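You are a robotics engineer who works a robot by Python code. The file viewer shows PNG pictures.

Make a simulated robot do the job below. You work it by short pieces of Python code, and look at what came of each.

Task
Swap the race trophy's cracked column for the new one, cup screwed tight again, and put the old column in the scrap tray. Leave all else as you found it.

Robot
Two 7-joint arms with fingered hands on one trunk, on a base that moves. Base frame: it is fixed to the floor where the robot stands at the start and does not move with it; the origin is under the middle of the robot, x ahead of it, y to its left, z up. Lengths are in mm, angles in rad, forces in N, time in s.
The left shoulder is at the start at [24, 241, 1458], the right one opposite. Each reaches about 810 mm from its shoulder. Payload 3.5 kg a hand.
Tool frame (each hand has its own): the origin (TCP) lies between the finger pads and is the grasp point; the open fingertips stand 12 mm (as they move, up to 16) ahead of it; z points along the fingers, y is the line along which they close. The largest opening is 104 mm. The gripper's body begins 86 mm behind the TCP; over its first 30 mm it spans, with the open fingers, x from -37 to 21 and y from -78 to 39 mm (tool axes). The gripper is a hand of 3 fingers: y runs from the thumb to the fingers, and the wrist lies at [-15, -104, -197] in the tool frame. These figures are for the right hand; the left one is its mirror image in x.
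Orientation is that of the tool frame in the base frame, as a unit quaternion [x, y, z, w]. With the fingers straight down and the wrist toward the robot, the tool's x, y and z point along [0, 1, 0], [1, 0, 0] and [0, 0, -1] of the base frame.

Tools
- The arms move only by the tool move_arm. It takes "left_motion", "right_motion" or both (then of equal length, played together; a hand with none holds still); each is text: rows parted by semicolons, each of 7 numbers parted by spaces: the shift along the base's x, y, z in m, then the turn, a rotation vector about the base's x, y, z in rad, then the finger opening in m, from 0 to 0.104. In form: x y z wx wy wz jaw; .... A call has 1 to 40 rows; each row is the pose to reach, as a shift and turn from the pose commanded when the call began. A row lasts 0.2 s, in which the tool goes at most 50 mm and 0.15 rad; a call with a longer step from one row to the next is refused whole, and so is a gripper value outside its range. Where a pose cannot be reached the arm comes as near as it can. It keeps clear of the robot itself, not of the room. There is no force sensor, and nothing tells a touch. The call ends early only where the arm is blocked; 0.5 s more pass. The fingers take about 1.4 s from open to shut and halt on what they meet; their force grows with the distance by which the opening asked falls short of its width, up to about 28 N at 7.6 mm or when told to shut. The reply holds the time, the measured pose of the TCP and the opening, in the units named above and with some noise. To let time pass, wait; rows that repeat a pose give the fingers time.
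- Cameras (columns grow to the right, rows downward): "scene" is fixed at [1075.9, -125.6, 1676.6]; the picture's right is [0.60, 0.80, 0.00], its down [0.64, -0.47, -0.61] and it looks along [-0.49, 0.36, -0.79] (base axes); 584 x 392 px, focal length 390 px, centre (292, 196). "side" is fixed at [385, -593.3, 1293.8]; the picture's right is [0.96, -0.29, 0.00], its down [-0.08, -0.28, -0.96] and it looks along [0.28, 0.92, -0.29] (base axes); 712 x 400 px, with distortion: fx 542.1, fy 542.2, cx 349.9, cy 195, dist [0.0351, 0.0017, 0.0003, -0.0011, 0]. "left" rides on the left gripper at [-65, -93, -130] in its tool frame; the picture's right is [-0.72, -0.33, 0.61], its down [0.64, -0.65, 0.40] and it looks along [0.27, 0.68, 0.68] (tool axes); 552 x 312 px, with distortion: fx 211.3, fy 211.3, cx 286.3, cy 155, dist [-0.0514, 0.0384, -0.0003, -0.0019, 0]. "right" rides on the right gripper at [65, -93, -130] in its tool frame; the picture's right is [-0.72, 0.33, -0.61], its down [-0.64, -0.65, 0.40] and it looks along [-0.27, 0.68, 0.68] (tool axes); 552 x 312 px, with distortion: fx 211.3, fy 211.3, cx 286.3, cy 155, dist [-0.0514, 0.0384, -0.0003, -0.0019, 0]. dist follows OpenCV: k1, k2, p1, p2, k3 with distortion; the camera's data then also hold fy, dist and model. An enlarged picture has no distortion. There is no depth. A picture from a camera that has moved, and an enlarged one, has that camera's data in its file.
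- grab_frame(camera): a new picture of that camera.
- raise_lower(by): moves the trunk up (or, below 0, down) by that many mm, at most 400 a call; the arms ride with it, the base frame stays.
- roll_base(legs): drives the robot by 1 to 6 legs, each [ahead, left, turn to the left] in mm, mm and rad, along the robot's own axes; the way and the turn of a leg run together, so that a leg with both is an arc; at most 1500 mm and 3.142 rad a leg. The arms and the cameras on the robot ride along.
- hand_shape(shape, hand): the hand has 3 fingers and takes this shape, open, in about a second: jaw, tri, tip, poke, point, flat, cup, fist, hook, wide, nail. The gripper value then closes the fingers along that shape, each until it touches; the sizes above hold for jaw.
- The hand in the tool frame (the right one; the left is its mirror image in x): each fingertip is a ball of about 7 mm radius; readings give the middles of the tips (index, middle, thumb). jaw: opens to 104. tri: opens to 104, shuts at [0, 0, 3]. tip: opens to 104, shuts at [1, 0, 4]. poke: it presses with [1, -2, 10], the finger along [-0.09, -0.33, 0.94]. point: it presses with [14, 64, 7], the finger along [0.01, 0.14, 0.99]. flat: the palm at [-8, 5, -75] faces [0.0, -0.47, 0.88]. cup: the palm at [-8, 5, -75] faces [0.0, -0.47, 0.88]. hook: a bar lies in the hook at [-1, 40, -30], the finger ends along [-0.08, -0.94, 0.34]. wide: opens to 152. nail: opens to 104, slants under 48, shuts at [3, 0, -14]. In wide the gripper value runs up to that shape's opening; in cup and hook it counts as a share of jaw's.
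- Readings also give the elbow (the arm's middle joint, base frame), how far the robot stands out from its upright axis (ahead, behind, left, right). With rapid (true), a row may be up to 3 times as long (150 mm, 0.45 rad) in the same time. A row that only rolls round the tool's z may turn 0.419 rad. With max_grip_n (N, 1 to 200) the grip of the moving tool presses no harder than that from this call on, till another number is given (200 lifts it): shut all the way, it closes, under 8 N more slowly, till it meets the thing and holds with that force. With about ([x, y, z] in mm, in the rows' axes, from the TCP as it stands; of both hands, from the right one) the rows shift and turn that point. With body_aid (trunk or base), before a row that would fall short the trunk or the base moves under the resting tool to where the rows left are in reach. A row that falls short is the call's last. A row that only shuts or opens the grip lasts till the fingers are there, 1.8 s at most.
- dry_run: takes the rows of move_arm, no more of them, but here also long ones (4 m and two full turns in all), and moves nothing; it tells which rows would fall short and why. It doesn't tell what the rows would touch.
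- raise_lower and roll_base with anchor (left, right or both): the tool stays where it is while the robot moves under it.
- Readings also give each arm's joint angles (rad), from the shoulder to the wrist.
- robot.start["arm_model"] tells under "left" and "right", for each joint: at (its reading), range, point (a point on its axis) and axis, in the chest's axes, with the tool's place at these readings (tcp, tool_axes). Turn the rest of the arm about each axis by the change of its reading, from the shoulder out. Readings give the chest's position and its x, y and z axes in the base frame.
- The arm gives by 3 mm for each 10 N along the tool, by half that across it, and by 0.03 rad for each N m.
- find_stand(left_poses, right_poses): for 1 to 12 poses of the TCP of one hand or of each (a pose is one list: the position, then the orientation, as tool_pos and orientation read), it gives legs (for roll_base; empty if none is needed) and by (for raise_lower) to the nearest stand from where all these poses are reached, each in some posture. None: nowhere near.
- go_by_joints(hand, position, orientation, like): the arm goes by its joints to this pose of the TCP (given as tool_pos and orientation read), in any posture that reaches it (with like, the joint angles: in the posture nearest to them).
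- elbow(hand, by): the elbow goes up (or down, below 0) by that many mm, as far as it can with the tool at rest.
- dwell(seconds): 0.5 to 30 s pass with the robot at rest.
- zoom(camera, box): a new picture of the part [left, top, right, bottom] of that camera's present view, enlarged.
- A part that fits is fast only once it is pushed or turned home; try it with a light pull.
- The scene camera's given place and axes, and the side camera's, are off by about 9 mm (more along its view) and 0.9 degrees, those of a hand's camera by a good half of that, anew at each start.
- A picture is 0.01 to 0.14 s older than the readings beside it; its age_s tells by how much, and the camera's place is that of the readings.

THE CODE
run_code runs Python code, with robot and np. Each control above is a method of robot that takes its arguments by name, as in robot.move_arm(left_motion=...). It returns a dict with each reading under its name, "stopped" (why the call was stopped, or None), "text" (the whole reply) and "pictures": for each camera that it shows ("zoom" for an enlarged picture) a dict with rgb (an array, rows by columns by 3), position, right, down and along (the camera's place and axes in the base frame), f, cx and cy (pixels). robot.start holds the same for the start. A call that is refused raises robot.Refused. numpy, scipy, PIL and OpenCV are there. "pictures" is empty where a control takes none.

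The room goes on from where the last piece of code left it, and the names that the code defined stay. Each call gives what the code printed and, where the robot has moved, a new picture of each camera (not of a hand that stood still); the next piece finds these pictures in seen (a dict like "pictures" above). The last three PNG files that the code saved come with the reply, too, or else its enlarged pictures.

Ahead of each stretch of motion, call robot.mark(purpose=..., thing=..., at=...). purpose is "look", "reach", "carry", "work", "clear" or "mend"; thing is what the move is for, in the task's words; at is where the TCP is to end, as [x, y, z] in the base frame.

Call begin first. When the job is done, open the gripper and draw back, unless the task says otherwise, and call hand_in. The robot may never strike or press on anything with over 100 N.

Request:
begin()

```text
The code runs in /workdir/runs/start0.
t: 0.0
left_tool_pos: [315.3, 325.8, 1147.7]
left_orientation: [0.707, 0.707, 0.0, 0.0]
left_grip_width: 103.5
left_shape: jaw
left_fingertips: [[-5.6, 58.1, 2.4], [11.2, 58.0, 4.2], [-0.3, -58.9, 2.4]]
left_joint angles: [-0.344, 0.719, 0.225, 2.492, 0.567, -1.445, 0.442]
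left_elbow: [-27.7, 442.9, 1237.9]
right_tool_pos: [485.8, 41.4, 1241.1]
right_orientation: [0.707, 0.707, 0.0, 0.001]
right_grip_width: 103.5
right_shape: jaw
right_fingertips: [[5.1, 58.5, 3.5], [-11.6, 58.9, 3.8], [0.3, -59.0, 2.3]]
right_joint angles: [1.545, 0.12, -1.592, 1.595, 0.888, -1.494, 1.51]
right_elbow: [326.0, -246.9, 1448.7]
trunk travel left (down, up): [-552.0, 202.0]
robot x, y, heading: [1.4, 1.8, 0.002]
stands out: [562.0, 240.0, 519.0, 308.0]
chest position: [3.6, -0.1, 1456.9]
chest axes: [[0.9999, 0.0, -0.0115], [0.0, 1.0, 0.0], [0.0115, 0.0, 0.9999]]
at 0 s; pictures: scene, right, left, side
```

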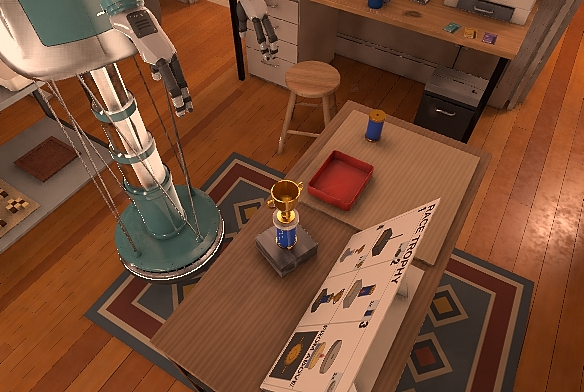

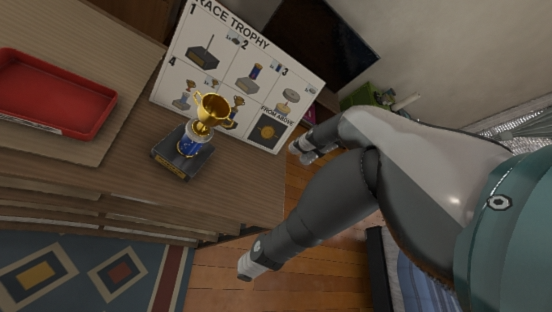

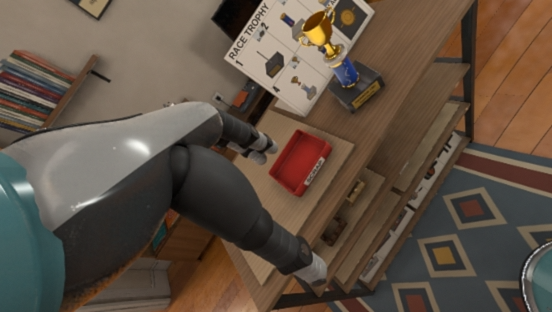

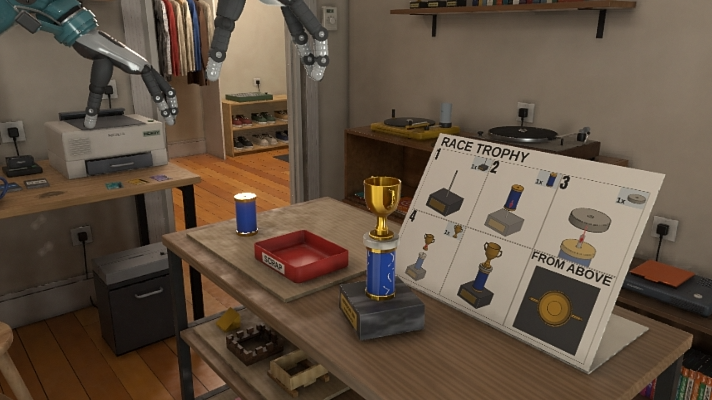

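```python
from PIL import Image
import os
print(robot.start.keys())
def save(p,name,s=1):
    im=Image.fromarray(np.asarray(p['rgb']).astype(np.uint8))
    if s!=1: im=im.resize((int(im.width*s),int(im.height*s)),Image.LANCZOS)
    im.save(name)
Z={}
def zoom(cam,box,name):
    r=robot.zoom(camera=cam,box=box)
    p=r['pictures']['zoom']; Z[name]=p
    save(p,name+'.png')
    print(name,p['rgb'].shape,{k:v for k,v in p.items() if k!='rgb'})
    return p
zoom('side',[395,125,675,375],'sheet')
zoom('side',[320,165,450,350],'trophy')
zoom('side',[215,180,365,300],'tray')
print(robot.start['arm_model'])
```

```text
dict_keys(['stopped', 'text', 't', 'left_tool_pos', 'left_orientation', 'left_grip_width', 'left_shape', 'left_fingertips', 'left_joint angles', 'left_elbow', 'right_tool_pos', 'right_orientation', 'right_grip_width', 'right_shape', 'right_fingertips', 'right_joint angles', 'right_elbow', 'trunk travel left (down, up)', 'robot x, y, heading', 'stands out', 'chest position', 'chest axes', 'pictures', 'arm_model'])
sheet (398, 712, 3) {'position': array([ 385. , -593.3, 1293.8]), 'right': array([ 0.9557, -0.2944,  0.    ]), 'down': array([-0.0848, -0.2753, -0.9576]), 'along': array([ 0.2819,  0.9152, -0.288 ]), 'f': 865.4, 'cx': 125.5, 'cy': 111.5, 'age_s': 0.116}
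trophy (398, 712, 3) {'position': array([ 385. , -593.3, 1293.8]), 'right': array([ 0.9557, -0.2944,  0.    ]), 'down': array([-0.0848, -0.2753, -0.9576]), 'along': array([ 0.2819,  0.9152, -0.288 ]), 'f': 1168.4, 'cx': 280.3, 'cy': 64.6, 'age_s': 0.116}
tray (398, 712, 3) {'position': array([ 385. , -593.3, 1293.8]), 'right': array([ 0.9557, -0.2944,  0.    ]), 'down': array([-0.0848, -0.2753, -0.9576]), 'along': array([ 0.2819,  0.9152, -0.288 ]), 'f': 1799.4, 'cx': 554.0, 'cy': 49.6, 'age_s': 0.116}
{'left': {'at': [-0.34418, 0.71873, 0.22427, 2.49268, 0.56741, -1.44531, 0.44087], 'range': [[-1.15192, 2.96706], [-0.40143, 2.56563], [-2.56563, 2.56563], [0.03491, 2.51327], [-2.86234, 2.86234], [-2.00713, 2.00713], [-3.00197, 3.00197]], 'point': [[20.0, 173.5, 0.0], [20.0, 240.5, 0.0], [-3.0, 300.1, -64.1], [-28.8, 443.9, -219.2], [59.0, 421.4, -195.9], [208.0, 341.3, -110.9], [241.6, 341.3, -154.4]], 'axis': [[0.0, -1.0, 0.0], [0.9413, 0.0, -0.3375], [0.254, -0.6584, 0.7085], [-0.0073, -0.7338, -0.6793], [-0.7869, 0.4234, -0.449], [-0.3378, -0.9044, -0.2608], [-0.6109, -0.0001, 0.7917]], 'slides': [False, False, False, False, False, False, False], 'tcp': [314.7, 326.2, -306.9], 'tool_axes': [[0.0, 1.0, 0.0001], [0.9999, 0.0, 0.0115], [0.0115, 0.0001, -0.9999]]}, 'right': {'at': [1.54514, 0.12078, -1.59139, 1.59541, 0.8889, -1.4947, 1.50936], 'range': [[-1.15192, 2.96706], [-0.40143, 2.56563], [-2.56563, 2.56563], [0.03491, 2.51327], [-2.86234, 2.86234], [-2.00713, 2.00713], [-3.00197, 3.00197]], 'point': [[20.0, -173.5, 0.0], [20.0, -240.5, 0.0], [109.8, -251.4, -2.3], [322.7, -248.4, -8.4], [359.8, -162.5, -11.2], [377.9, 25.9, -15.5], [411.5, 25.9, -59.1]], 'axis': [[0.0, -1.0, 0.0], [-0.0257, 0.0, -0.9997], [0.9924, -0.1205, -0.0255], [0.0281, 0.0204, 0.9994], [0.0954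, 0.9952, -0.023], [0.7903, -0.0617, 0.6097], [0.6108, -0.0004, -0.7918]], 'slides': [False, False, False, False, False, False, False], 'tcp': [484.6, 41.0, -211.6], 'tool_axes': [[0.0005, 1.0, -0.0001], [0.9999, -0.0005, 0.0113], [0.0113, -0.0001, -0.9999]]}}
at 0 s; pictures: sheet.png, trophy.png, tray.png
```

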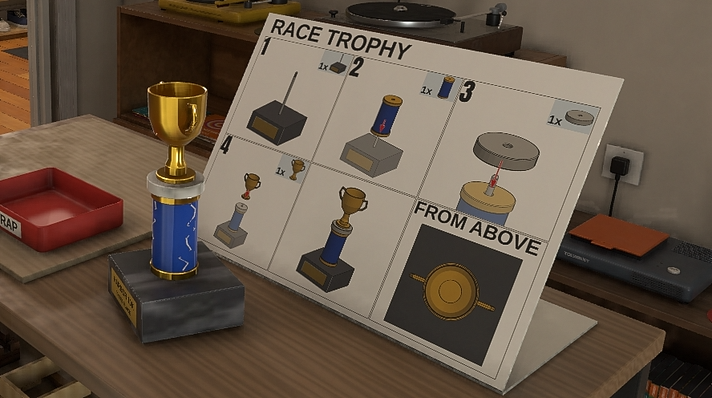

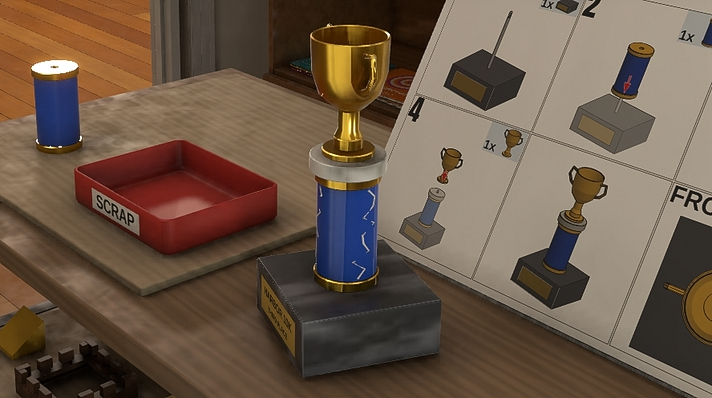

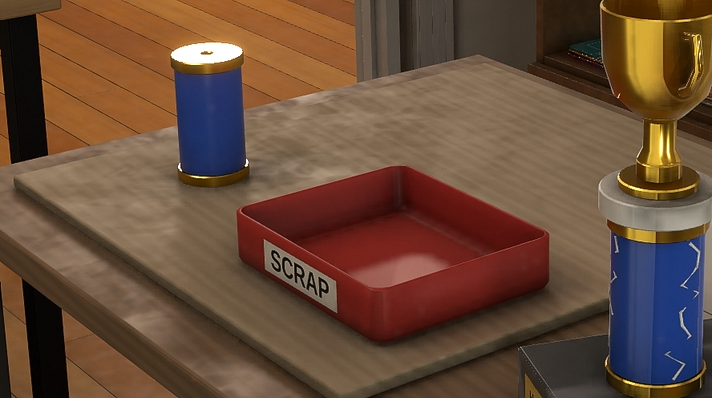

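```python
zoom('side',[410,150,560,245],'s1')
zoom('side',[540,165,660,275],'s2')
zoom('side',[395,205,530,320],'s3')
```

```text
s1 (398, 712, 3) {'position': array([ 385. , -593.3, 1293.8]), 'right': array([ 0.9557, -0.2944,  0.    ]), 'down': array([-0.0848, -0.2753, -0.9576]), 'along': array([ 0.2819,  0.9152, -0.288 ]), 'f': 2269.7, 'cx': -207.9, 'cy': 188.3, 'age_s': 0.116}
s2 (398, 712, 3) {'position': array([ 385. , -593.3, 1293.8]), 'right': array([ 0.9557, -0.2944,  0.    ]), 'down': array([-0.0848, -0.2753, -0.9576]), 'along': array([ 0.2819,  0.9152, -0.288 ]), 'f': 1969.5, 'cx': -546.0, 'cy': 108.4, 'age_s': 0.116}
s3 (398, 712, 3) {'position': array([ 385. , -593.3, 1293.8]), 'right': array([ 0.9557, -0.2944,  0.    ]), 'down': array([-0.0848, -0.2753, -0.9576]), 'along': array([ 0.2819,  0.9152, -0.288 ]), 'f': 1878.5, 'cx': -33.4, 'cy': -34.5, 'age_s': 0.116}
at 0 s; pictures: s1.png, s2.png, s3.png
```

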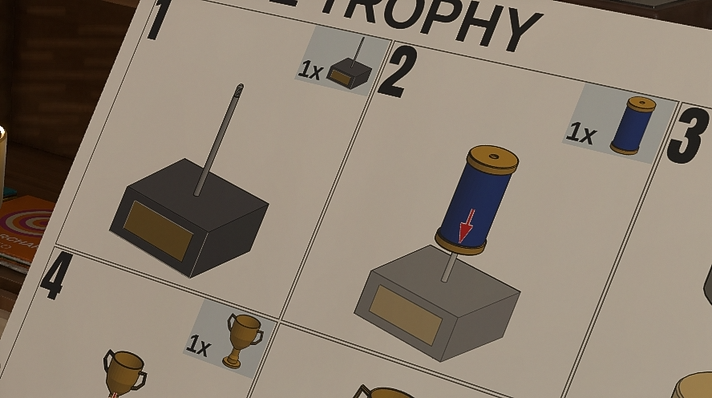

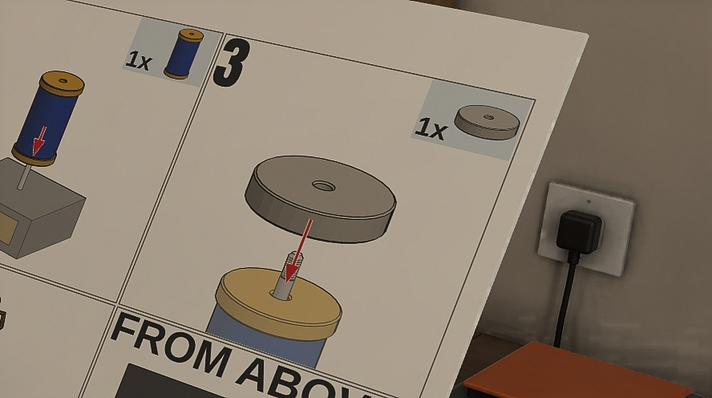

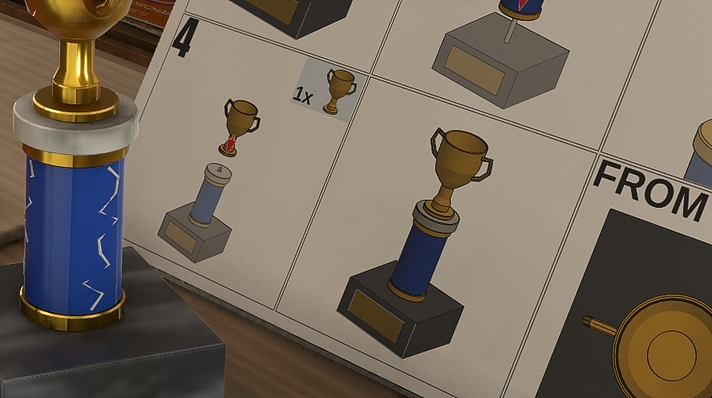

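```python
zoom('scene',[240,170,335,285],'sc_trophy')
zoom('scene',[295,100,405,220],'sc_tray')
zoom('side',[495,240,625,350],'s4')
```

```text
sc_trophy (392, 584, 3) {'position': array([1075.9, -125.6, 1676.6]), 'right': array([0.5953, 0.8035, 0.    ]), 'down': array([ 0.6354, -0.4708, -0.6121]), 'along': array([-0.4918,  0.3644, -0.7908]), 'f': 1328.8, 'cx': 307.3, 'cy': 88.6, 'age_s': 0.092}
sc_tray (392, 584, 3) {'position': array([1075.9, -125.6, 1676.6]), 'right': array([0.5953, 0.8035, 0.    ]), 'down': array([ 0.6354, -0.4708, -0.6121]), 'along': array([-0.4918,  0.3644, -0.7908]), 'f': 1273.4, 'cx': 102.5, 'cy': 313.6, 'age_s': 0.092}
s4 (398, 712, 3) {'position': array([ 385. , -593.3, 1293.8]), 'right': array([ 0.9557, -0.2944,  0.    ]), 'down': array([-0.0848, -0.2753, -0.9576]), 'along': array([ 0.2819,  0.9152, -0.288 ]), 'f': 1966.5, 'cx': -401.4, 'cy': -161.9, 'age_s': 0.116}
at 0 s; pictures: sc_trophy.png, sc_tray.png, s4.png
```

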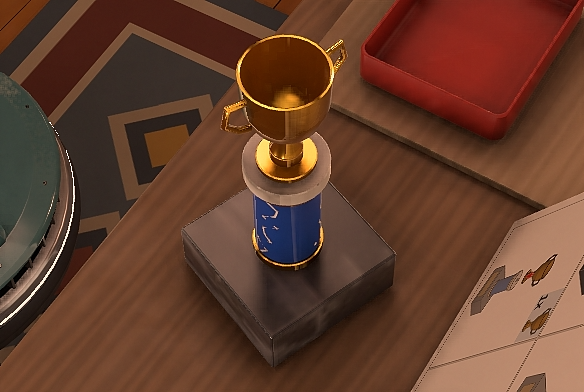

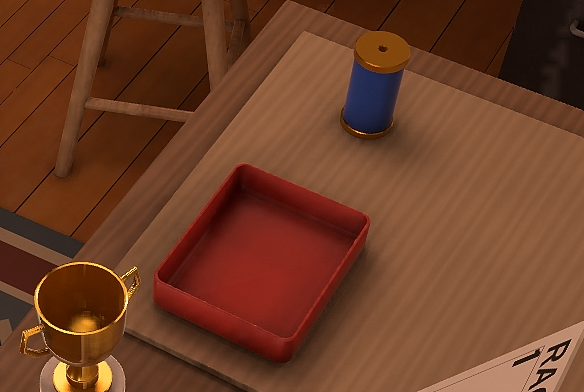

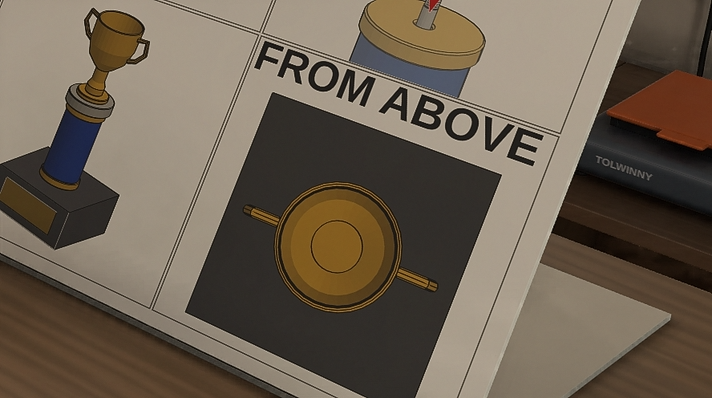

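```python
zoom('side',[350,170,416,250],'a1')
zoom('side',[330,230,435,345],'a2')
zoom('scene',[255,175,320,240],'a3')
```

```text
a1 (398, 712, 3) {'position': array([ 385. , -593.3, 1293.8]), 'right': array([ 0.9557, -0.2944,  0.    ]), 'down': array([-0.0848, -0.2753, -0.9576]), 'along': array([ 0.2819,  0.9152, -0.288 ]), 'f': 2697.3, 'cx': 191.2, 'cy': 124.3, 'age_s': 0.116}
a2 (398, 712, 3) {'position': array([ 385. , -593.3, 1293.8]), 'right': array([ 0.9557, -0.2944,  0.    ]), 'down': array([-0.0848, -0.2753, -0.9576]), 'along': array([ 0.2819,  0.9152, -0.288 ]), 'f': 1882.6, 'cx': 242.7, 'cy': -121.7, 'age_s': 0.116}
a3 (392, 584, 3) {'position': array([1075.9, -125.6, 1676.6]), 'right': array([0.5953, 0.8035, 0.    ]), 'down': array([ 0.6354, -0.4708, -0.6121]), 'along': array([-0.4918,  0.3644, -0.7908]), 'f': 2350.9, 'cx': 319.1, 'cy': 126.6, 'age_s': 0.092}
at 0 s; pictures: a1.png, a2.png, a3.png
```

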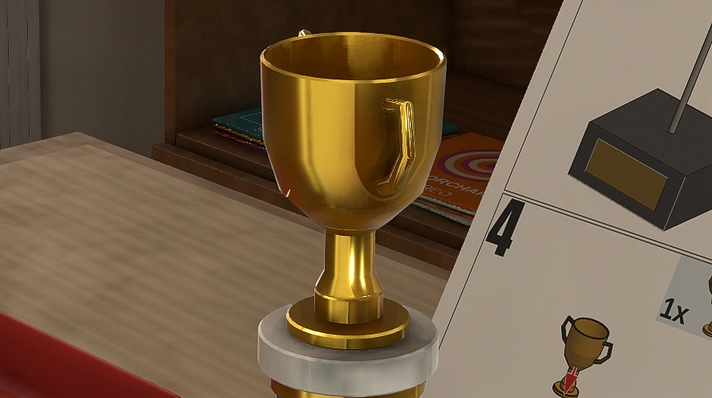

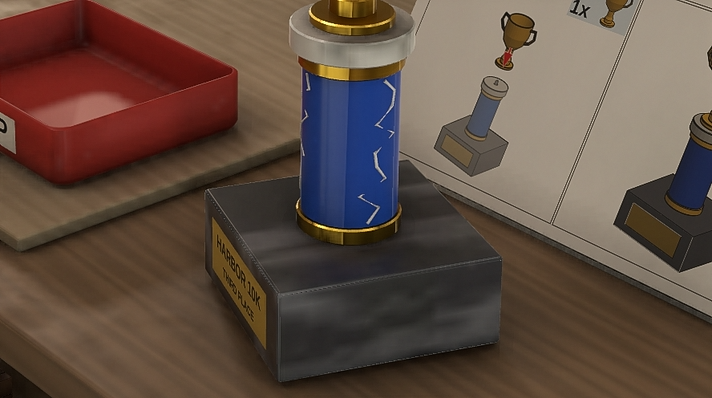

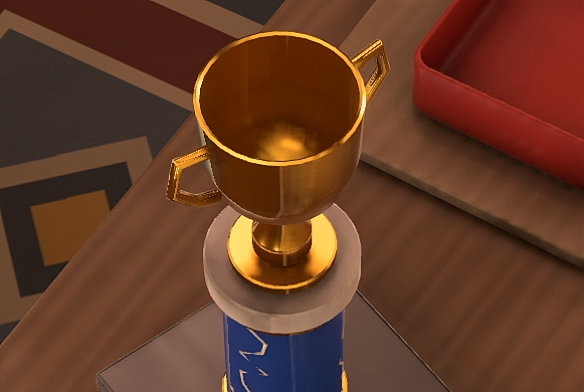

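```python
zoom('right',[140,85,250,190],'b1')
zoom('left',[290,5,395,120],'b2')
zoom('side',[225,185,270,240],'b3')
for c,p in robot.start['pictures'].items(): print(c,{k:v for k,v in p.items() if k!='rgb'})
```

```text
b1 (315, 552, 3) {'position': array([ 393.5,  105.3, 1370.6]), 'right': array([ 0.3267, -0.7186,  0.6139]), 'down': array([-0.6534, -0.641 , -0.4028]), 'along': array([ 0.6829, -0.2695, -0.679 ]), 'f': 624.2, 'cx': 548.4, 'cy': 209.5, 'age_s': 0.019}
b2 (315, 552, 3) {'position': array([ 222.2,  260.9, 1277.9]), 'right': array([-0.3258, -0.7196, -0.6133]), 'down': array([-0.6535,  0.6401, -0.404 ]), 'along': array([ 0.6832,  0.2691, -0.6788]), 'f': 565.1, 'cx': 122.5, 'cy': 408.2, 'age_s': 0.033}
b3 (398, 712, 3) {'position': array([ 385. , -593.3, 1293.8]), 'right': array([ 0.9557, -0.2944,  0.    ]), 'down': array([-0.0848, -0.2753, -0.9576]), 'along': array([ 0.2819,  0.9152, -0.288 ]), 'f': 3924.0, 'cx': 1095.6, 'cy': 72.4, 'age_s': 0.116}
scene {'position': array([1075.9, -125.6, 1676.6]), 'right': array([0.5953, 0.8035, 0.    ]), 'down': array([ 0.6354, -0.4708, -0.6121]), 'along': array([-0.4918,  0.3644, -0.7908]), 'f': 389.8, 'cx': 292.0, 'cy': 196.0, 'age_s': 0.092}
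right {'position': array([ 393.5,  105.3, 1370.6]), 'right': array([ 0.3267, -0.7186,  0.6139]), 'down': array([-0.6534, -0.641 , -0.4028]), 'along': array([ 0.6829, -0.2695, -0.679 ]), 'f': 211.3, 'cx': 286.3, 'cy': 155.0, 'fy': 211.3, 'dist': array([-0.0514,  0.0384, -0.0003, -0.0019,  0.    ]), 'model': 'radial', 'age_s': 0.019}
left {'position': array([ 222.2,  260.9, 1277.9]), 'right': array([-0.3258, -0.7196, -0.6133]), 'down': array([-0.6535,  0.6401, -0.404 ]), 'along': array([ 0.6832,  0.2691, -0.6788]), 'f': 211.3, 'cx': 286.3, 'cy': 155.0, 'fy': 211.3, 'dist': array([-0.0514,  0.0384, -0.0003, -0.0019,  0.    ]), 'model': 'radial', 'age_s': 0.033}
side {'position': array([ 385. , -593.3, 1293.8]), 'right': array([ 0.9557, -0.2944,  0.    ]), 'down': array([-0.0848, -0.2753, -0.9576]), 'along': array([ 0.2819,  0.9152, -0.288 ]), 'f': 542.1, 'cx': 349.9, 'cy': 195.0, 'fy': 542.2, 'dist': array([ 0.0351,  0.0017,  0.0003, -0.0011,  0.    ]), 'model': 'radial', 'age_s': 0.116}
at 0 s; pictures: b1.png, b2.png, b3.png
```

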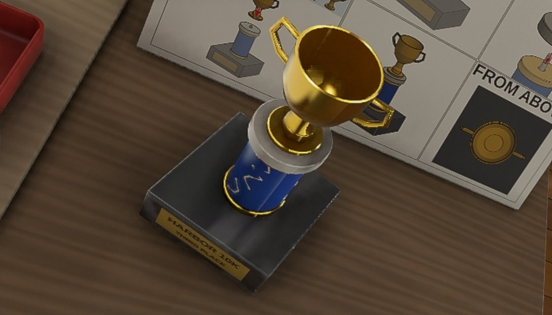

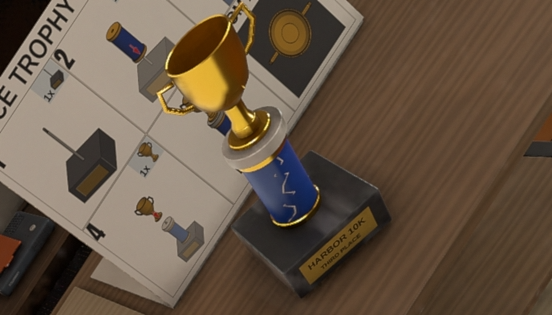

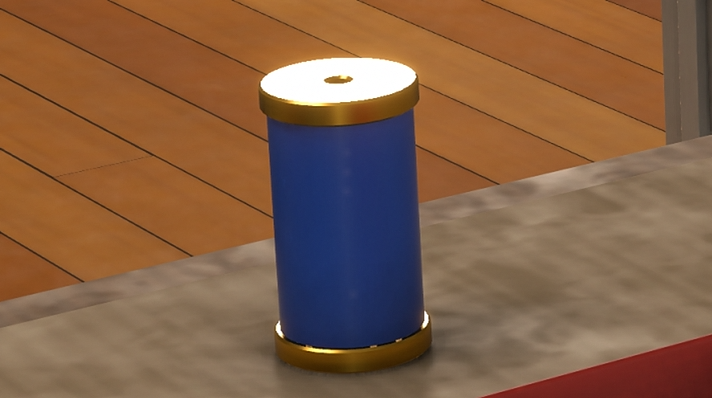

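```python
import cv2
from scipy.spatial.transform import Rotation as Rot
from PIL import ImageDraw
def Rcam(p): return np.array([p['right'],p['down'],p['along']])
def proj(p,X):
    X=np.atleast_2d(np.array(X,float)); c=(X-p['position'])@Rcam(p).T
    x=c[:,0]/c[:,2]; y=c[:,1]/c[:,2]
    if 'dist' in p and p['dist'] is not None:
        k1,k2,p1,p2,k3=p['dist']; r2=x*x+y*y; d=1+k1*r2+k2*r2*r2+k3*r2**3
        x,y=x*d+2*p1*x*y+p2*(r2+2*x*x), y*d+p1*(r2+2*y*y)+2*p2*x*y
    return np.c_[p['f']*x+p['cx'],p.get('fy',p['f'])*y+p['cy']]
def ray(p,uv):
    if 'dist' in p and p['dist'] is not None:
        K=np.array([[p['f'],0,p['cx']],[0,p.get('fy',p['f']),p['cy']],[0,0,1.]])
        x,y=cv2.undistortPoints(np.array([[uv]],float),K,np.array(p['dist']))[0,0]
    else: x,y=(uv[0]-p['cx'])/p['f'],(uv[1]-p['cy'])/p['f']
    d=Rcam(p).T@np.array([x,y,1.]); return np.array(p['position'],float),d/np.linalg.norm(d)
def tri(obs):
    A=np.zeros((3,3));b=np.zeros(3);rs=[]
    for p,uv in obs:
        o,d=ray(p,uv);M=np.eye(3)-np.outer(d,d);A+=M;b+=M@o;rs.append((o,M))
    X=np.linalg.solve(A,b); return X,[round(float(np.linalg.norm(M@(X-o))),1) for o,M in rs]
def onz(p,uv,z):
    o,d=ray(p,uv); return o+d*(z-o[2])/d[2]
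def tips(r,h):
    R=Rot.from_quat(r[h+'_orientation']).as_matrix()
    return np.array(r[h+'_tool_pos'])+np.array(r[h+'_fingertips'])@R.T
def mark(p,pts,name,s=1,r=3):
    im=Image.fromarray(np.asarray(p['rgb']).astype(np.uint8))
    if s!=1: im=im.resize((int(im.width*s),int(im.height*s)),Image.LANCZOS)
    d=ImageDraw.Draw(im)
    for u,v in proj(p,pts)*s: d.ellipse([u-r,v-r,u+r,v+r],outline=(0,255,0))
    im.save(name)
S=robot.start
T=np.r_[tips(S,'right'),tips(S,'left')]
print(T)
p=zoom('side',[190,0,350,90],'c1'); mark(p,T,'c1.png'); print(proj(p,T))
p=zoom('side',[70,60,200,135],'c2'); mark(p,T,'c2.png'); print(proj(p,T))
p=zoom('scene',[140,10,300,125],'c3'); mark(p,T,'c3.png'); print(proj(p,T))
```

```text
[[ 544.30489707   46.49510293 1237.67553734]
 [ 544.7053043    29.7946957  1237.39972462]
 [ 426.8033125    41.6966875  1238.71612915]
 [ 373.4         320.2        1145.3       ]
 [ 373.3         337.         1143.5       ]
 [ 256.4         325.5        1145.3       ]]
c1 (398, 712, 3) {'position': array([ 385. , -593.3, 1293.8]), 'right': array([ 0.9557, -0.2944,  0.    ]), 'down': array([-0.0848, -0.2753, -0.9576]), 'along': array([ 0.2819,  0.9152, -0.288 ]), 'f': 2403.6, 'cx': 708.1, 'cy': 861.0, 'age_s': 0.116}
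[[ 573.87868927  355.83041052]
 [ 590.84040078  362.13281141]
 [ 127.76085469  365.07306551]
 [ -60.63995483  563.68616054]
 [ -60.55158562  561.17743716]
 [-407.7475612   577.81940734]]
c2 (398, 712, 3) {'position': array([ 385. , -593.3, 1293.8]), 'right': array([ 0.9557, -0.2944,  0.    ]), 'down': array([-0.0848, -0.2753, -0.9576]), 'along': array([ 0.2819,  0.9152, -0.288 ]), 'f': 2879.1, 'cx': 1486.6, 'cy': 713.1, 'age_s': 0.116}
[[1325.82592124  107.99359084]
 [1346.14313857  115.54278472]
 [ 791.45337274  119.06470415]
 [ 565.78155935  356.96908172]
 [ 565.88741048  353.96406196]
 [ 150.00626001  373.8982841 ]]
c3 (392, 584, 3) {'position': array([1075.9, -125.6, 1676.6]), 'right': array([0.5953, 0.8035, 0.    ]), 'down': array([ 0.6354, -0.4708, -0.6121]), 'along': array([-0.4918,  0.3644, -0.7908]), 'f': 1328.8, 'cx': 537.4, 'cy': 634.0, 'age_s': 0.092}
[[184.67703287 336.80028936]
 [155.13165344 350.64273812]
 [ 76.48887134 225.79288574]
 [451.49757146 160.02802315]
 [471.28038249 154.11700835]
 [368.6841095   85.18415318]]
at 0 s; pictures: c1.png, c2.png, c3.png
```

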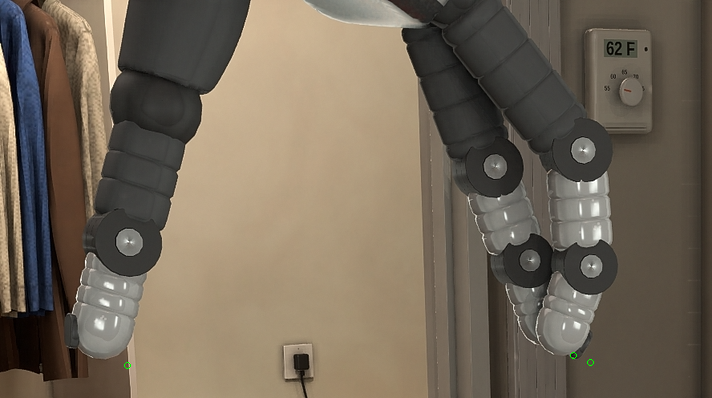

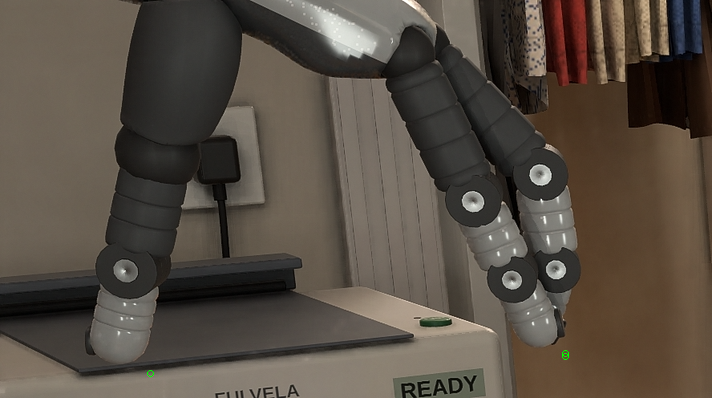

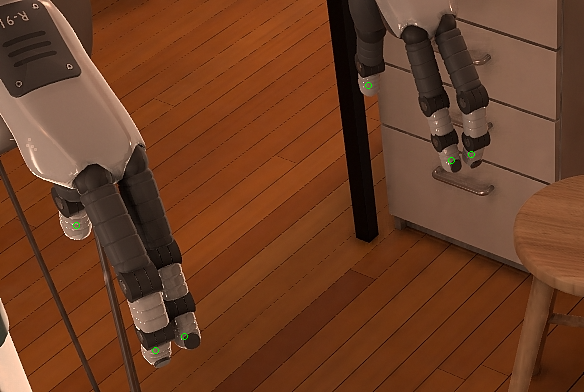

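```python
from scipy.optimize import least_squares
CAM={'a1':'side','a2':'side','b3':'side','c1':'side','c2':'side','tray':'side','trophy':'side','sheet':'side','a3':'scene','sc_trophy':'scene','sc_tray':'scene','c3':'scene','b1':'right','b2':'left'}
COR={c:np.zeros(6) for c in ['side','scene','left','right']}
def corr(p,c,cor=None):
    v=(cor or COR)[c]; R=Rcam(p)   # correction in the camera's own axes
    q=dict(p); q['position']=np.array(p['position'])+R.T@v[:3]
    R2=Rot.from_rotvec(v[3:]).as_matrix()@R
    q['right'],q['down'],q['along']=R2; return q
def P(n): return corr(Z[n],CAM[n])
KNOWN=[('c1',(104,333),T[2],3),('c1',(563,329),T[1],3),('c2',(119,337),T[5],3),('c2',(535,321),T[3],3),
('c3',(76,225),T[2],2),('c3',(156,352),T[1],2),('c3',(186,337),T[0],2),('c3',(370,85),T[5],2),('c3',(450,161),T[3],2),('c3',(473,156),T[4],2)]
OBS={
'tmm':[('a2',(279,294)),('sc_trophy',(182,229)),('b1',(268,277)),('b2',(377,189))],
'tmp':[('a2',(205,189)),('b1',(147,192)),('b2',(283,271))],
'tpm':[('a2',(501,257)),('sc_trophy',(273,337)),('b1',(341,193)),('b2',(311,151))],
'tpp':[('a2',(404,160)),('sc_trophy',(396,254)),('b1',(240,113)),('b2',(232,224))],
'bmm':[('a2',(280,381)),('sc_trophy',(186,260)),('b1',(252,292)),('b2',(391,221))],
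'bpm':[('a2',(498,343)),('sc_trophy',(274,368))],
'bmp':[('a2',(207,273)),('b1',(140,215)),('b2',(301,297))],
'rim':[('a1',(353,56)),('a3',(280,96)),('b1',(341,62)),('b2',(198,47))],
'newtop':[('b3',(339,79)),('sc_tray',(382,48))],
'mat1':[('tray',(14,177)),('sc_tray',(305,31))],
}
def bundle(OBS,KNOWN,extra=None,verbose=True):
    names=list(OBS); cams=list(COR)
    X0=np.array([tri([(P(n),uv) for n,uv in OBS[k]])[0] for k in names])
    def unpack(x):
        return {c:x[6*i:6*i+6] for i,c in enumerate(cams)},{k:x[6*len(cams)+3*i:6*len(cams)+3*i+3] for i,k in enumerate(names)}
    def res(x):
        cor,X=unpack(x); r=[]
        for c in cams:
            s=1 if c in('side','scene') else .55
            r+=list(cor[c][:3]/(np.array([5,5,8])*s))+list(cor[c][3:]/(0.01*s))
        for n,uv,Xk,s in KNOWN: r+=list((proj(corr(Z[n],CAM[n],cor),Xk)[0]-uv)/s)
        for k in names:
            for n,uv in OBS[k]: r+=list((proj(corr(Z[n],CAM[n],cor),X[k])[0]-uv)/1.2)
        if extra: r+=list(extra(X))
        return np.array(r)
    s=least_squares(res,np.r_[np.concatenate([COR[c] for c in cams]),X0.ravel()],loss='soft_l1',x_scale='jac')
    cor,X=unpack(s.x); COR.update(cor)
    if verbose:
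        for c in cams: print(c,np.round(cor[c][:3],1),np.round(np.degrees(cor[c][3:]),2))
        for k in names: print(k,np.round(X[k],1),[np.round(proj(P(n),X[k])[0]-uv,1).tolist() for n,uv in OBS[k]])
        print([np.round(proj(P(n),Xk)[0]-uv,1).tolist() for n,uv,Xk,s in KNOWN])
    return X
def ex(X):
    r=[(X[a][2]-X['tmm'][2])/.3 for a in('tmp','tpm','tpp')]
    for a in('mm','pm','mp'): r+=list((X['t'+a][:2]-X['b'+a][:2])/.3)
    r+=list((X['rim'][:2]-(X['tmm']+X['tpp']+X['tmp']+X['tpm'])[:2]/4)/.5)
    return r
X=bundle(OBS,KNOWN,ex)
```

```text
side [ 0.9  5.5 -3.7] [ 0.34 -0.54 -0.04]
scene [-0.3 -1.4 -1.5] [ 0.09 -0.04  0.08]
left [ 1.4 -0.1 -8.1] [-0.02 -0.2   0.32]
right [ 1.3 -0.1 -3.7] [-0.03  0.26  0.02]
tmm [624.2  99.6 871.5] [[0.3, 0.2], [0.5, -0.1], [-0.1, -0.1], [-0.2, -0.1]]
tmp [622.7 207.  871.5] [[1.2, 0.3], [0.8, -0.5], [0.6, 1.1]]
tpm [731.7 101.2 871.5] [[-0.1, -0.1], [-0.4, 1.3], [-0.3, -1.9], [-0.5, -1.1]]
tpp [729.2 208.6 871.5] [[2.0, -0.2], [-0.8, -1.0], [-0.3, 0.1], [-0.2, 1.3]]
bmm [624.3  99.6 827.9] [[-1.4, 0.2], [0.9, 0.3], [0.4, 1.7], [-0.6, -1.7]]
bpm [731.8 101.1 826.9] [[-0.9, -0.0], [-0.2, -0.0]]
bmp [622.8 206.9 825.9] [[-0.1, -0.6], [-1.8, 0.3], [1.2, 0.6]]
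rim [ 676.9  154.2 1064.1] [[-0.1, 0.2], [0.2, -0.1], [0.6, 0.1], [0.2, -0.3]]
newtop [516.1 600.  923.7] [[-0.1, -0.1], [0.1, 0.5]]
mat1 [382.1 644.4 831.4] [[-0.1, -0.1], [0.0, 0.2]]
[[-1.4, -2.3], [1.9, 0.1], [-0.5, 1.7], [0.8, 1.5], [1.2, 1.1], [-0.2, -0.8], [-0.7, 0.4], [-1.0, 0.1], [1.7, -0.8], [-1.6, -1.7]]
at 0 s; pictures: none, as the robot has not moved
```

```python
AX=np.array([676.9,154.2])
def prof(p,uv,ax):
    o,d=ray(p,uv); t=((ax-o[:2])@d[:2])/(d[:2]@d[:2]); Q=o+t*d
    return round(float(np.linalg.norm(Q[:2]-ax)),1),round(float(Q[2]),1)
for nm,n,l,r in [('rim','a1',(260,57),(446,57)),('bowl mid','a1',(264,130),(441,130)),('bowl low','a1',(281,185),(424,185)),('bowl bottom','a1',(305,216),(398,216)),('stem','a1',(325,240),(375,240)),('stem foot top','a1',(315,290),(383,290)),('stem foot bot','a1',(315,313),(383,313)),('foot top','a1',(286,316),(411,316)),('foot bot','a1',(286,329),(411,329)),('disc top','a1',(258,329),(440,329)),('disc bot','a1',(258,362),(439,362)),
  ('disc top','a2',(289,19),(416,19)),('disc bot','a2',(289,42),(415,42)),('cap bot','a2',(298,62),(406,62)),('col','a2',(301,130),(400,130)),('lcap top','a2',(296,207),(403,207)),('lcap bot','a2',(296,221),(402,221))]:
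    print(nm,prof(P(n),l,AX),prof(P(n),r,AX))
N=X['newtop'][:2]
for nm,l,r in [('top',(259,81),(418,78)),('cap bot',(259,102),(419,99)),('body',(271,220),(419,220)),('lcap top',(275,327),(431,322)),('lcap bot',(275,348),(432,343)),('hole',(324,79),(354,79))]:
    print('new',nm,prof(P('b3'),l,N),prof(P('b3'),r,N))
# handles
print('h1',tri([(P('a1'),(407,103)),(P('a3'),(172,161)),(P('b1'),(391,110)),(P('b2'),(243,5))]))
print('h1b',tri([(P('a1'),(412,157)),(P('a3'),(170,197)),(P('b1'),(383,126)),(P('b2'),(252,18))]))
print('h2',tri([(P('a1'),(303,33)),(P('a3'),(380,43)),(P('b1'),(280,19)),(P('b2'),(157,100))]))
# tray
for nm,a,b in [('mm',(378,290),(156,276)),('mp',(240,209),(241,165)),('pp',(399,167),(371,216)),('pm',(547,233),(289,341))]:
    print('tray',nm,tri([(P('tray'),a),(P('sc_tray'),b)]))
print('tray bot',tri([(P('tray'),(380,340)),(P('sc_tray'),(157,305))]))
print('mat2',tri([(P('trophy'),(141,291)),(P('sc_trophy'),(329,104))]))
```

```text
rim (28.8, 1063.7) (28.7, 1064.8)
bowl mid (27.3, 1039.9) (27.9, 1041.1)
bowl low (21.8, 1021.8) (23.1, 1022.8)
bowl bottom (14.1, 1011.5) (15.2, 1012.2)
stem (7.6, 1003.6) (8.2, 1004.0)
stem foot top (10.5, 986.6) (11.1, 987.2)
stem foot bot (10.4, 978.8) (11.3, 979.4)
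foot top (19.7, 977.7) (20.2, 978.7)
foot bot (19.6, 973.2) (20.3, 974.3)
disc top (28.6, 973.2) (29.5, 974.8)
disc bot (28.5, 961.8) (29.5, 963.4)
disc top (28.7, 974.3) (29.3, 975.8)
disc bot (28.6, 962.9) (29.2, 964.5)
cap bot (24.4, 953.0) (25.4, 954.4)
col (22.6, 918.7) (23.5, 920.2)
lcap top (24.5, 878.9) (26.0, 880.7)
lcap bot (24.5, 871.6) (25.7, 873.3)
new top (24.7, 924.7) (24.5, 922.8)
new cap bot (25.1, 917.9) (24.5, 915.9)
new body (23.7, 878.5) (22.6, 875.4)
new lcap top (24.5, 842.3) (24.7, 840.4)
new lcap bot (24.9, 835.2) (24.7, 833.2)
new hole (4.6, 924.1) (4.6, 923.5)
h1 (array([ 676.79386573,  111.74797015, 1061.08775921]), [1.0, 1.1, 1.0, 0.2])
h1b (array([ 677.93172472,  109.13023736, 1045.42147769]), [0.9, 1.0, 2.3, 2.3])
h2 (array([ 675.85427184,  198.80407503, 1059.11217133]), [1.3, 1.4, 1.6, 2.6])
tray mm (array([569.38731631, 305.02814768, 868.39122897]), [0.8, 0.8])
tray mp (array([513.5741204 , 443.64283217, 869.09740136]), [0.1, 0.1])
tray pp (array([624.96347954, 495.24685621, 866.10214981]), [0.8, 0.8])
tray pm (array([683.06948209, 349.51826679, 869.22030069]), [0.8, 0.8])
tray bot (array([571.61862242, 305.70263172, 835.39362598]), [1.6, 1.6])
mat2 (array([549.70887631, 286.81399258, 806.68756753]), [9.1, 9.1])
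at 0 s; pictures: none, as the robot has not moved
```

```python
p=zoom('scene',[140,90,500,392],'sc_table'); CAM['sc_table']='scene'
save(S['pictures']['scene'],'scene2.png',2)
save(S['pictures']['side'],'side2.png',2)
```

```text
sc_table (392, 584, 3) {'position': array([1075.9, -125.6, 1676.6]), 'right': array([0.5953, 0.8035, 0.    ]), 'down': array([ 0.6354, -0.4708, -0.6121]), 'along': array([-0.4918,  0.3644, -0.7908]), 'f': 506.0, 'cx': 255.7, 'cy': 137.6, 'age_s': 0.092}
at 0 s; pictures: sc_table.png, scene2.png, side2.png
```

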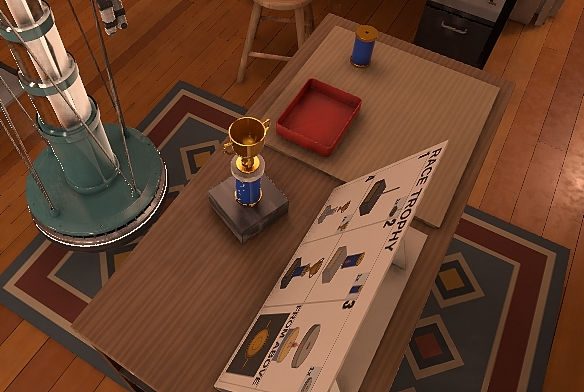

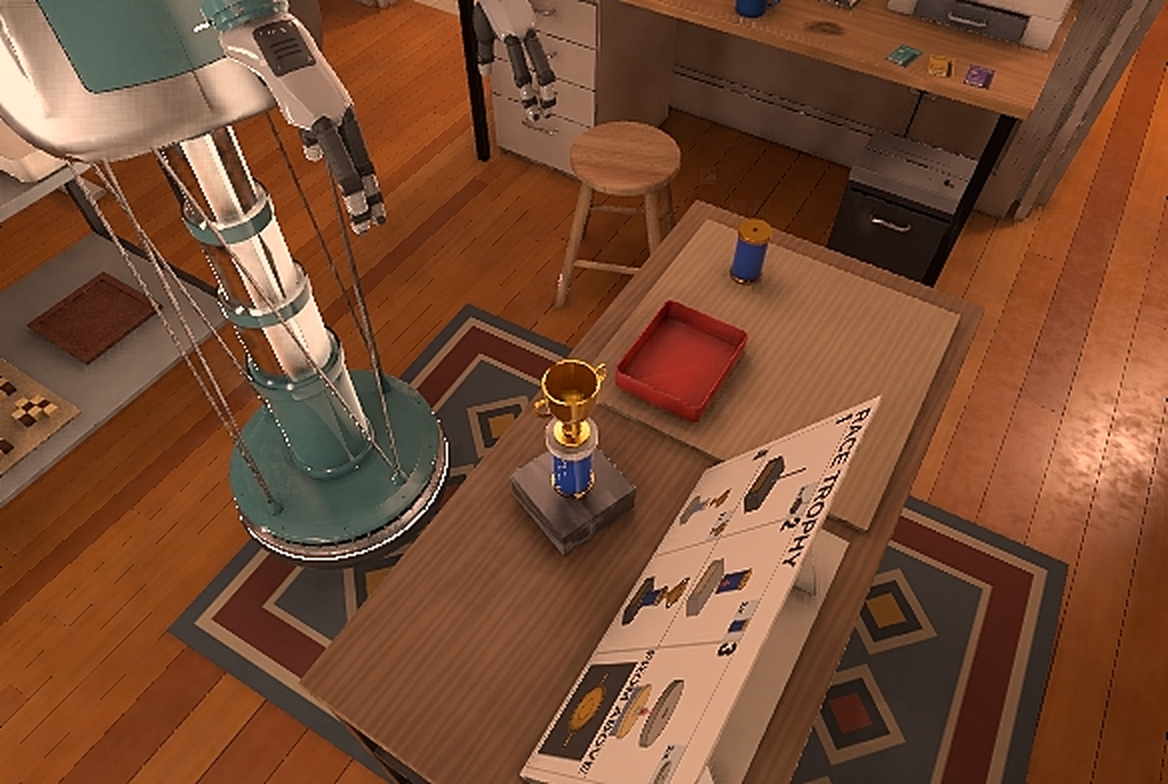

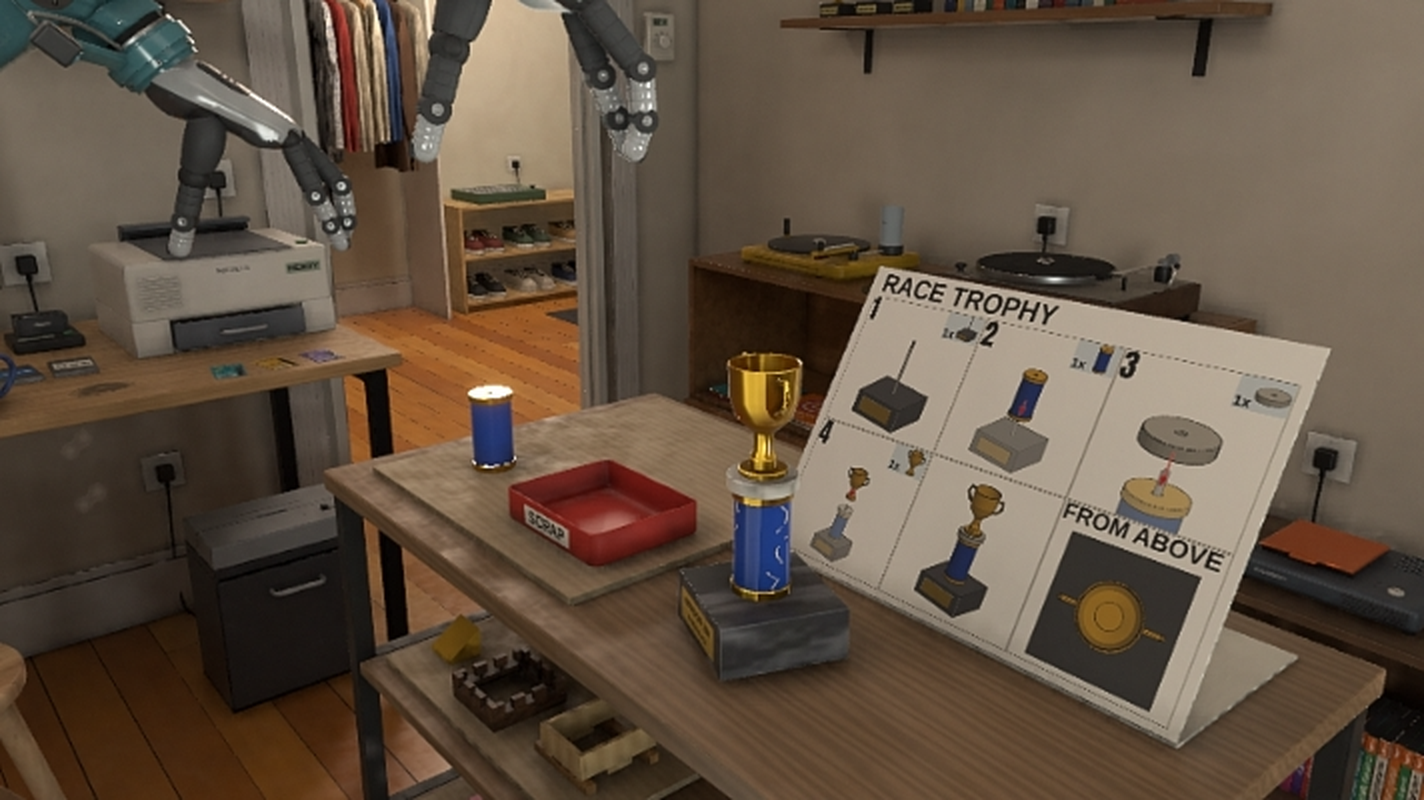

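```python
Z['scene0']=S['pictures']['scene'];CAM['scene0']='scene';Z['side0']=S['pictures']['side'];CAM['side0']='side'
sc,sd=P('scene0'),P('side0')
h=lambda u,v:(u/2,v/2)
print('table far-left',tri([(sc,h(696,201)),(sd,h(326,472))]))
print('table near right',onz(sc,h(301,680),826.5),' back left',onz(sc,h(979,307),826.5))
print('back right',onz(sd,h(1384,668),826.5))
print('sheet TL',tri([(sc,h(880,397)),(sd,h(879,267))]))
print('sheet TR',tri([(sc,h(524,779)),(sd,h(1331,348))]), )
print('sheet BL',onz(sc,h(707,470),827),onz(sd,h(793,548),827),'BR',onz(sd,h(1177,744),827),onz(sc,h(522,773),827))
print('mat',onz(sd,h(573,600),833),onz(sc,h(867,529),833),onz(sc,h(958,314),833))
for z in (450,600): print('stool',onz(sc,h(624,158),z))
print('robot base edge',onz(sc,h(445,480),150),onz(sc,h(340,560),150))
import inspect
print([m for m in dir(robot) if not m.startswith('_')])
print(S['text'])
```

```text
table far-left (array([329.4040408 , 665.87198937, 823.97963844]), [0.5, 0.5])
table near right [ 681.40051342 -210.53199258  826.5       ]  back left [771.62054084 842.09575557 826.5       ]
back right [1131.67737411  -33.38094767  826.5       ]
sheet TL (array([ 881.57765318,  369.82241869, 1088.28954175]), [0.8, 0.8])
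sheet TR (array([ 961.41335657,  -89.13669831, 1114.52812619]), [1.4, 1.4])
sheet BL [743.24647487 317.74613327 827.        ] [768.76710993 303.80286476 827.        ] BR [905.46078776 -69.69483946 827.        ] [898.84580483 -70.68361558 827.        ]
mat [539.22866034 252.40346972 833.        ] [922.69683622 413.87842361 833.        ] [764.288222   797.46957971 833.        ]
stool [-239.20238286  978.24822902  450.        ]
stool [-78.67852345 843.46507289 600.        ]
robot base edge [144.40915629 172.23600045 150.        ] [ 183.39720094 -107.03628852  150.        ]
['Refused', 'start']
t: 0.0
left_tool_pos: [315.3, 325.8, 1147.7]
left_orientation: [0.707, 0.707, 0.0, 0.0]
left_grip_width: 103.5
left_shape: jaw
left_fingertips: [[-5.6, 58.1, 2.4], [11.2, 58.0, 4.2], [-0.3, -58.9, 2.4]]
left_joint angles: [-0.344, 0.719, 0.225, 2.492, 0.567, -1.445, 0.442]
left_elbow: [-27.7, 442.9, 1237.9]
right_tool_pos: [485.8, 41.4, 1241.1]
right_orientation: [0.707, 0.707, 0.0, 0.001]
right_grip_width: 103.5
right_shape: jaw
right_fingertips: [[5.1, 58.5, 3.5], [-11.6, 58.9, 3.8], [0.3, -59.0, 2.3]]
right_joint angles: [1.545, 0.12, -1.592, 1.595, 0.888, -1.494, 1.51]
right_elbow: [326.0, -246.9, 1448.7]
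trunk travel left (down, up): [-552.0, 202.0]
robot x, y, heading: [1.4, 1.8, 0.002]
stands out: [562.0, 240.0, 519.0, 308.0]
chest position: [3.6, -0.1, 1456.9]
chest axes: [[0.9999, 0.0, -0.0115], [0.0, 1.0, 0.0], [0.0115, 0.0, 0.9999]]
at 0 s; pictures: none, as the robot has not moved
```

```python
AM=S['arm_model']
def fk(h,q,allp=False):
    m=AM[h]; R=np.eye(3); t=np.zeros(3); pts=[];axs=[]
    for i in range(7):
        a=np.array(m['axis'][i]);a=a/np.linalg.norm(a);p=np.array(m['point'][i])
        pts.append(R@p+t);axs.append(R@a)
        Ri=Rot.from_rotvec(a*(q[i]-m['at'][i])).as_matrix()
        t=R@(p-Ri@p)+t; R=R@Ri
    pos=R@np.array(m['tcp'])+t; Rt=R@np.array(m['tool_axes']).T
    return (pos,Rt,np.array(pts),np.array(axs)) if allp else (pos,Rt)
def ik(h,pos,Rt,q0,it=60,w=0.03):
    rg=np.array(AM[h]['range']); q=np.array(q0,float); mid=rg.mean(1); hw=(rg[:,1]-rg[:,0])/2
    for k in range(it):
        p,R,pts,axs=fk(h,q,True)
        e=np.r_[(pos-p)/300,Rot.from_matrix(Rt@R.T).as_rotvec()]
        J=np.r_[np.cross(axs,p-pts).T/300,axs.T]
        Jp=J.T@np.linalg.inv(J@J.T+1e-3*np.eye(6))
        g=-w*((q-mid)/hw)**5*4
        dq=Jp@e+(np.eye(7)-Jp@J)@g*(k<it-8)
        dq*=min(1,0.3/max(1e-9,abs(dq).max()))
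        q=np.clip(q+dq,rg[:,0]+.02,rg[:,1]-.02)
    p,R=fk(h,q)
    return q,np.linalg.norm(pos-p)+300*np.linalg.norm(Rot.from_matrix(Rt@R.T).as_rotvec()),np.min(np.minimum(q-rg[:,0],rg[:,1]-q))
Rz=lambda a:Rot.from_rotvec([0,0,a]).as_matrix()
DOWN=np.array([[0,1,0],[1,0,0],[0,0,-1.]]).T
def Rdown(a): return Rz(a)@DOWN     # a: heading of tool y
def Rtilt(a,t):  # tool y heading a; tilted about tool y so that z leans to the right of y
    R=Rdown(a); return Rot.from_rotvec(-t*R[:,1]).as_matrix()@R
print(Rtilt(0,0.8).round(2))
def tochest(stand,pos,R):
    x,y,th,dz=stand; Rc=Rz(th)
    return Rc.T@(np.array(pos,float)-np.array([x,y,1457+dz]))-np.array([3,0,0]),Rc.T@R
def sweep(stand):
    out={}
    a0=stand[2]+0.6
    q0,e,m=ik('right',*tochest(stand,[677,154,1045],Rdown(a0)),[0.6,0.5,-0.8,1.4,0.8,-0.9,0.8])
    if e>3: return None
    lim=[]
    for sgn in(-1,1):
        q=q0;a=a0
        for k in range(30):
            q2,e,m=ik('right',*tochest(stand,[677,154,1045],Rdown(a+sgn*np.radians(10))),q,it=20)
            if e>3: break
            q=q2;a+=sgn*np.radians(10)
        lim.append(round(np.degrees(a)))
    return lim
n=np.array([.928,.373]); tv=np.array([-.373,.928])
for d in(430,480,530):
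  for s in(0,100,200):
    for dz in(0,-120):
        c=AX-d*n+s*tv; st=(c[0],c[1],0.382,dz)
        l=[]
        for pos,R in(([677,185,850],Rtilt(0,.8)),([677,154,1075],Rdown(0)),([677,154,945],Rdown(0)),([516,600,905],Rdown(0)),([677,30,835],Rdown(0))):
            q,e,m=ik('left',*tochest(st,pos,R),[0.3,0.6,0.5,1.4,0,-0.7,0]); l.append((round(e),round(m,2)))
        print(d,s,dz,np.round(c),sweep(st),l)
```

```text
[[ 0.    1.    0.  ]
 [ 0.7   0.   -0.72]
 [-0.72  0.   -0.7 ]]
430 0 0 [278.  -6.] [-54, 166] [(46, np.float64(0.32)), (0, np.float64(0.48)), (0, np.float64(0.43)), (0, np.float64(0.67)), (92, np.float64(0.02))]
430 0 -120 [278.  -6.] [-84, 206] [(0, np.float64(0.52)), (0, np.float64(0.28)), (0, np.float64(0.48)), (0, np.float64(1.02)), (0, np.float64(0.26))]
430 100 0 [241.  87.] [-64, 226] [(78, np.float64(0.02)), (0, np.float64(0.31)), (0, np.float64(0.24)), (0, np.float64(0.94)), (347, np.float64(0.02))]
430 100 -120 [241.  87.] [-74, 246] [(0, np.float64(0.4)), (0, np.float64(0.33)), (0, np.float64(0.31)), (0, np.float64(0.92)), (106, np.float64(0.02))]
430 200 0 [203. 179.] [-84, 236] [(83, np.float64(0.06)), (0, np.float64(0.06)), (217, np.float64(0.02)), (0, np.float64(0.77)), (482, np.float64(0.02))]
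430 200 -120 [203. 179.] [-74, 246] [(0, np.float64(0.17)), (0, np.float64(0.09)), (0, np.float64(0.05)), (0, np.float64(0.76)), (443, np.float64(0.02))]
480 0 0 [231. -25.] [-44, 136] [(77, np.float64(0.11)), (0, np.float64(0.47)), (0, np.float64(0.39)), (26, np.float64(0.39)), (181, np.float64(0.02))]
480 0 -120 [231. -25.] [-64, 156] [(0, np.float64(0.44)), (0, np.float64(0.4)), (0, np.float64(0.47)), (0, np.float64(1.0)), (0, np.float64(0.21))]
480 100 0 [194.  68.] [-84, 146] [(130, np.float64(0.17)), (0, np.float64(0.29)), (0, np.float64(0.15)), (0, np.float64(0.8)), (347, np.float64(0.02))]
480 100 -120 [194.  68.] [-104, 186] [(0, np.float64(0.26)), (0, np.float64(0.32)), (0, np.float64(0.28)), (0, np.float64(0.97)), (268, np.float64(0.02))]
480 200 0 [157. 161.] [-114, 156] [(120, np.float64(0.02)), (46, np.float64(0.02)), (202, np.float64(0.02)), (0, np.float64(0.74)), (517, np.float64(0.02))]
480 200 -120 [157. 161.] [-104, 216] [(36, np.float64(0.03)), (0, np.float64(0.05)), (59, np.float64(0.02)), (0, np.float64(0.85)), (543, np.float64(0.02))]
530 0 0 [185. -43.] [-24, 106] [(135, np.float64(0.03)), (0, np.float64(0.43)), (0, np.float64(0.32)), (87, np.float64(0.32)), (143, np.float64(0.02))]
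530 0 -120 [185. -43.] [-44, 126] [(25, np.float64(0.37)), (0, np.float64(0.49)), (0, np.float64(0.43)), (0, np.float64(0.59)), (0, np.float64(0.11))]
530 100 0 [148.  49.] [-64, 116] [(141, np.float64(0.23)), (0, np.float64(0.23)), (126, np.float64(0.02)), (15, np.float64(0.29)), (335, np.float64(0.02))]
530 100 -120 [148.  49.] [-84, 136] [(45, np.float64(0.24)), (0, np.float64(0.28)), (0, np.float64(0.22)), (0, np.float64(0.94)), (278, np.float64(0.02))]
530 200 0 [110. 142.] [-84, 116] [(173, np.float64(0.02)), (1530, np.float64(0.02)), (273, np.float64(0.02)), (0, np.float64(0.64)), (541, np.float64(0.02))]
530 200 -120 [110. 142.] [-104, 136] [(79, np.float64(0.03)), (78, np.float64(0.02)), (1789, np.float64(0.02)), (0, np.float64(0.79)), (450, np.float64(0.02))]
at 0 s; pictures: none, as the robot has not moved
```

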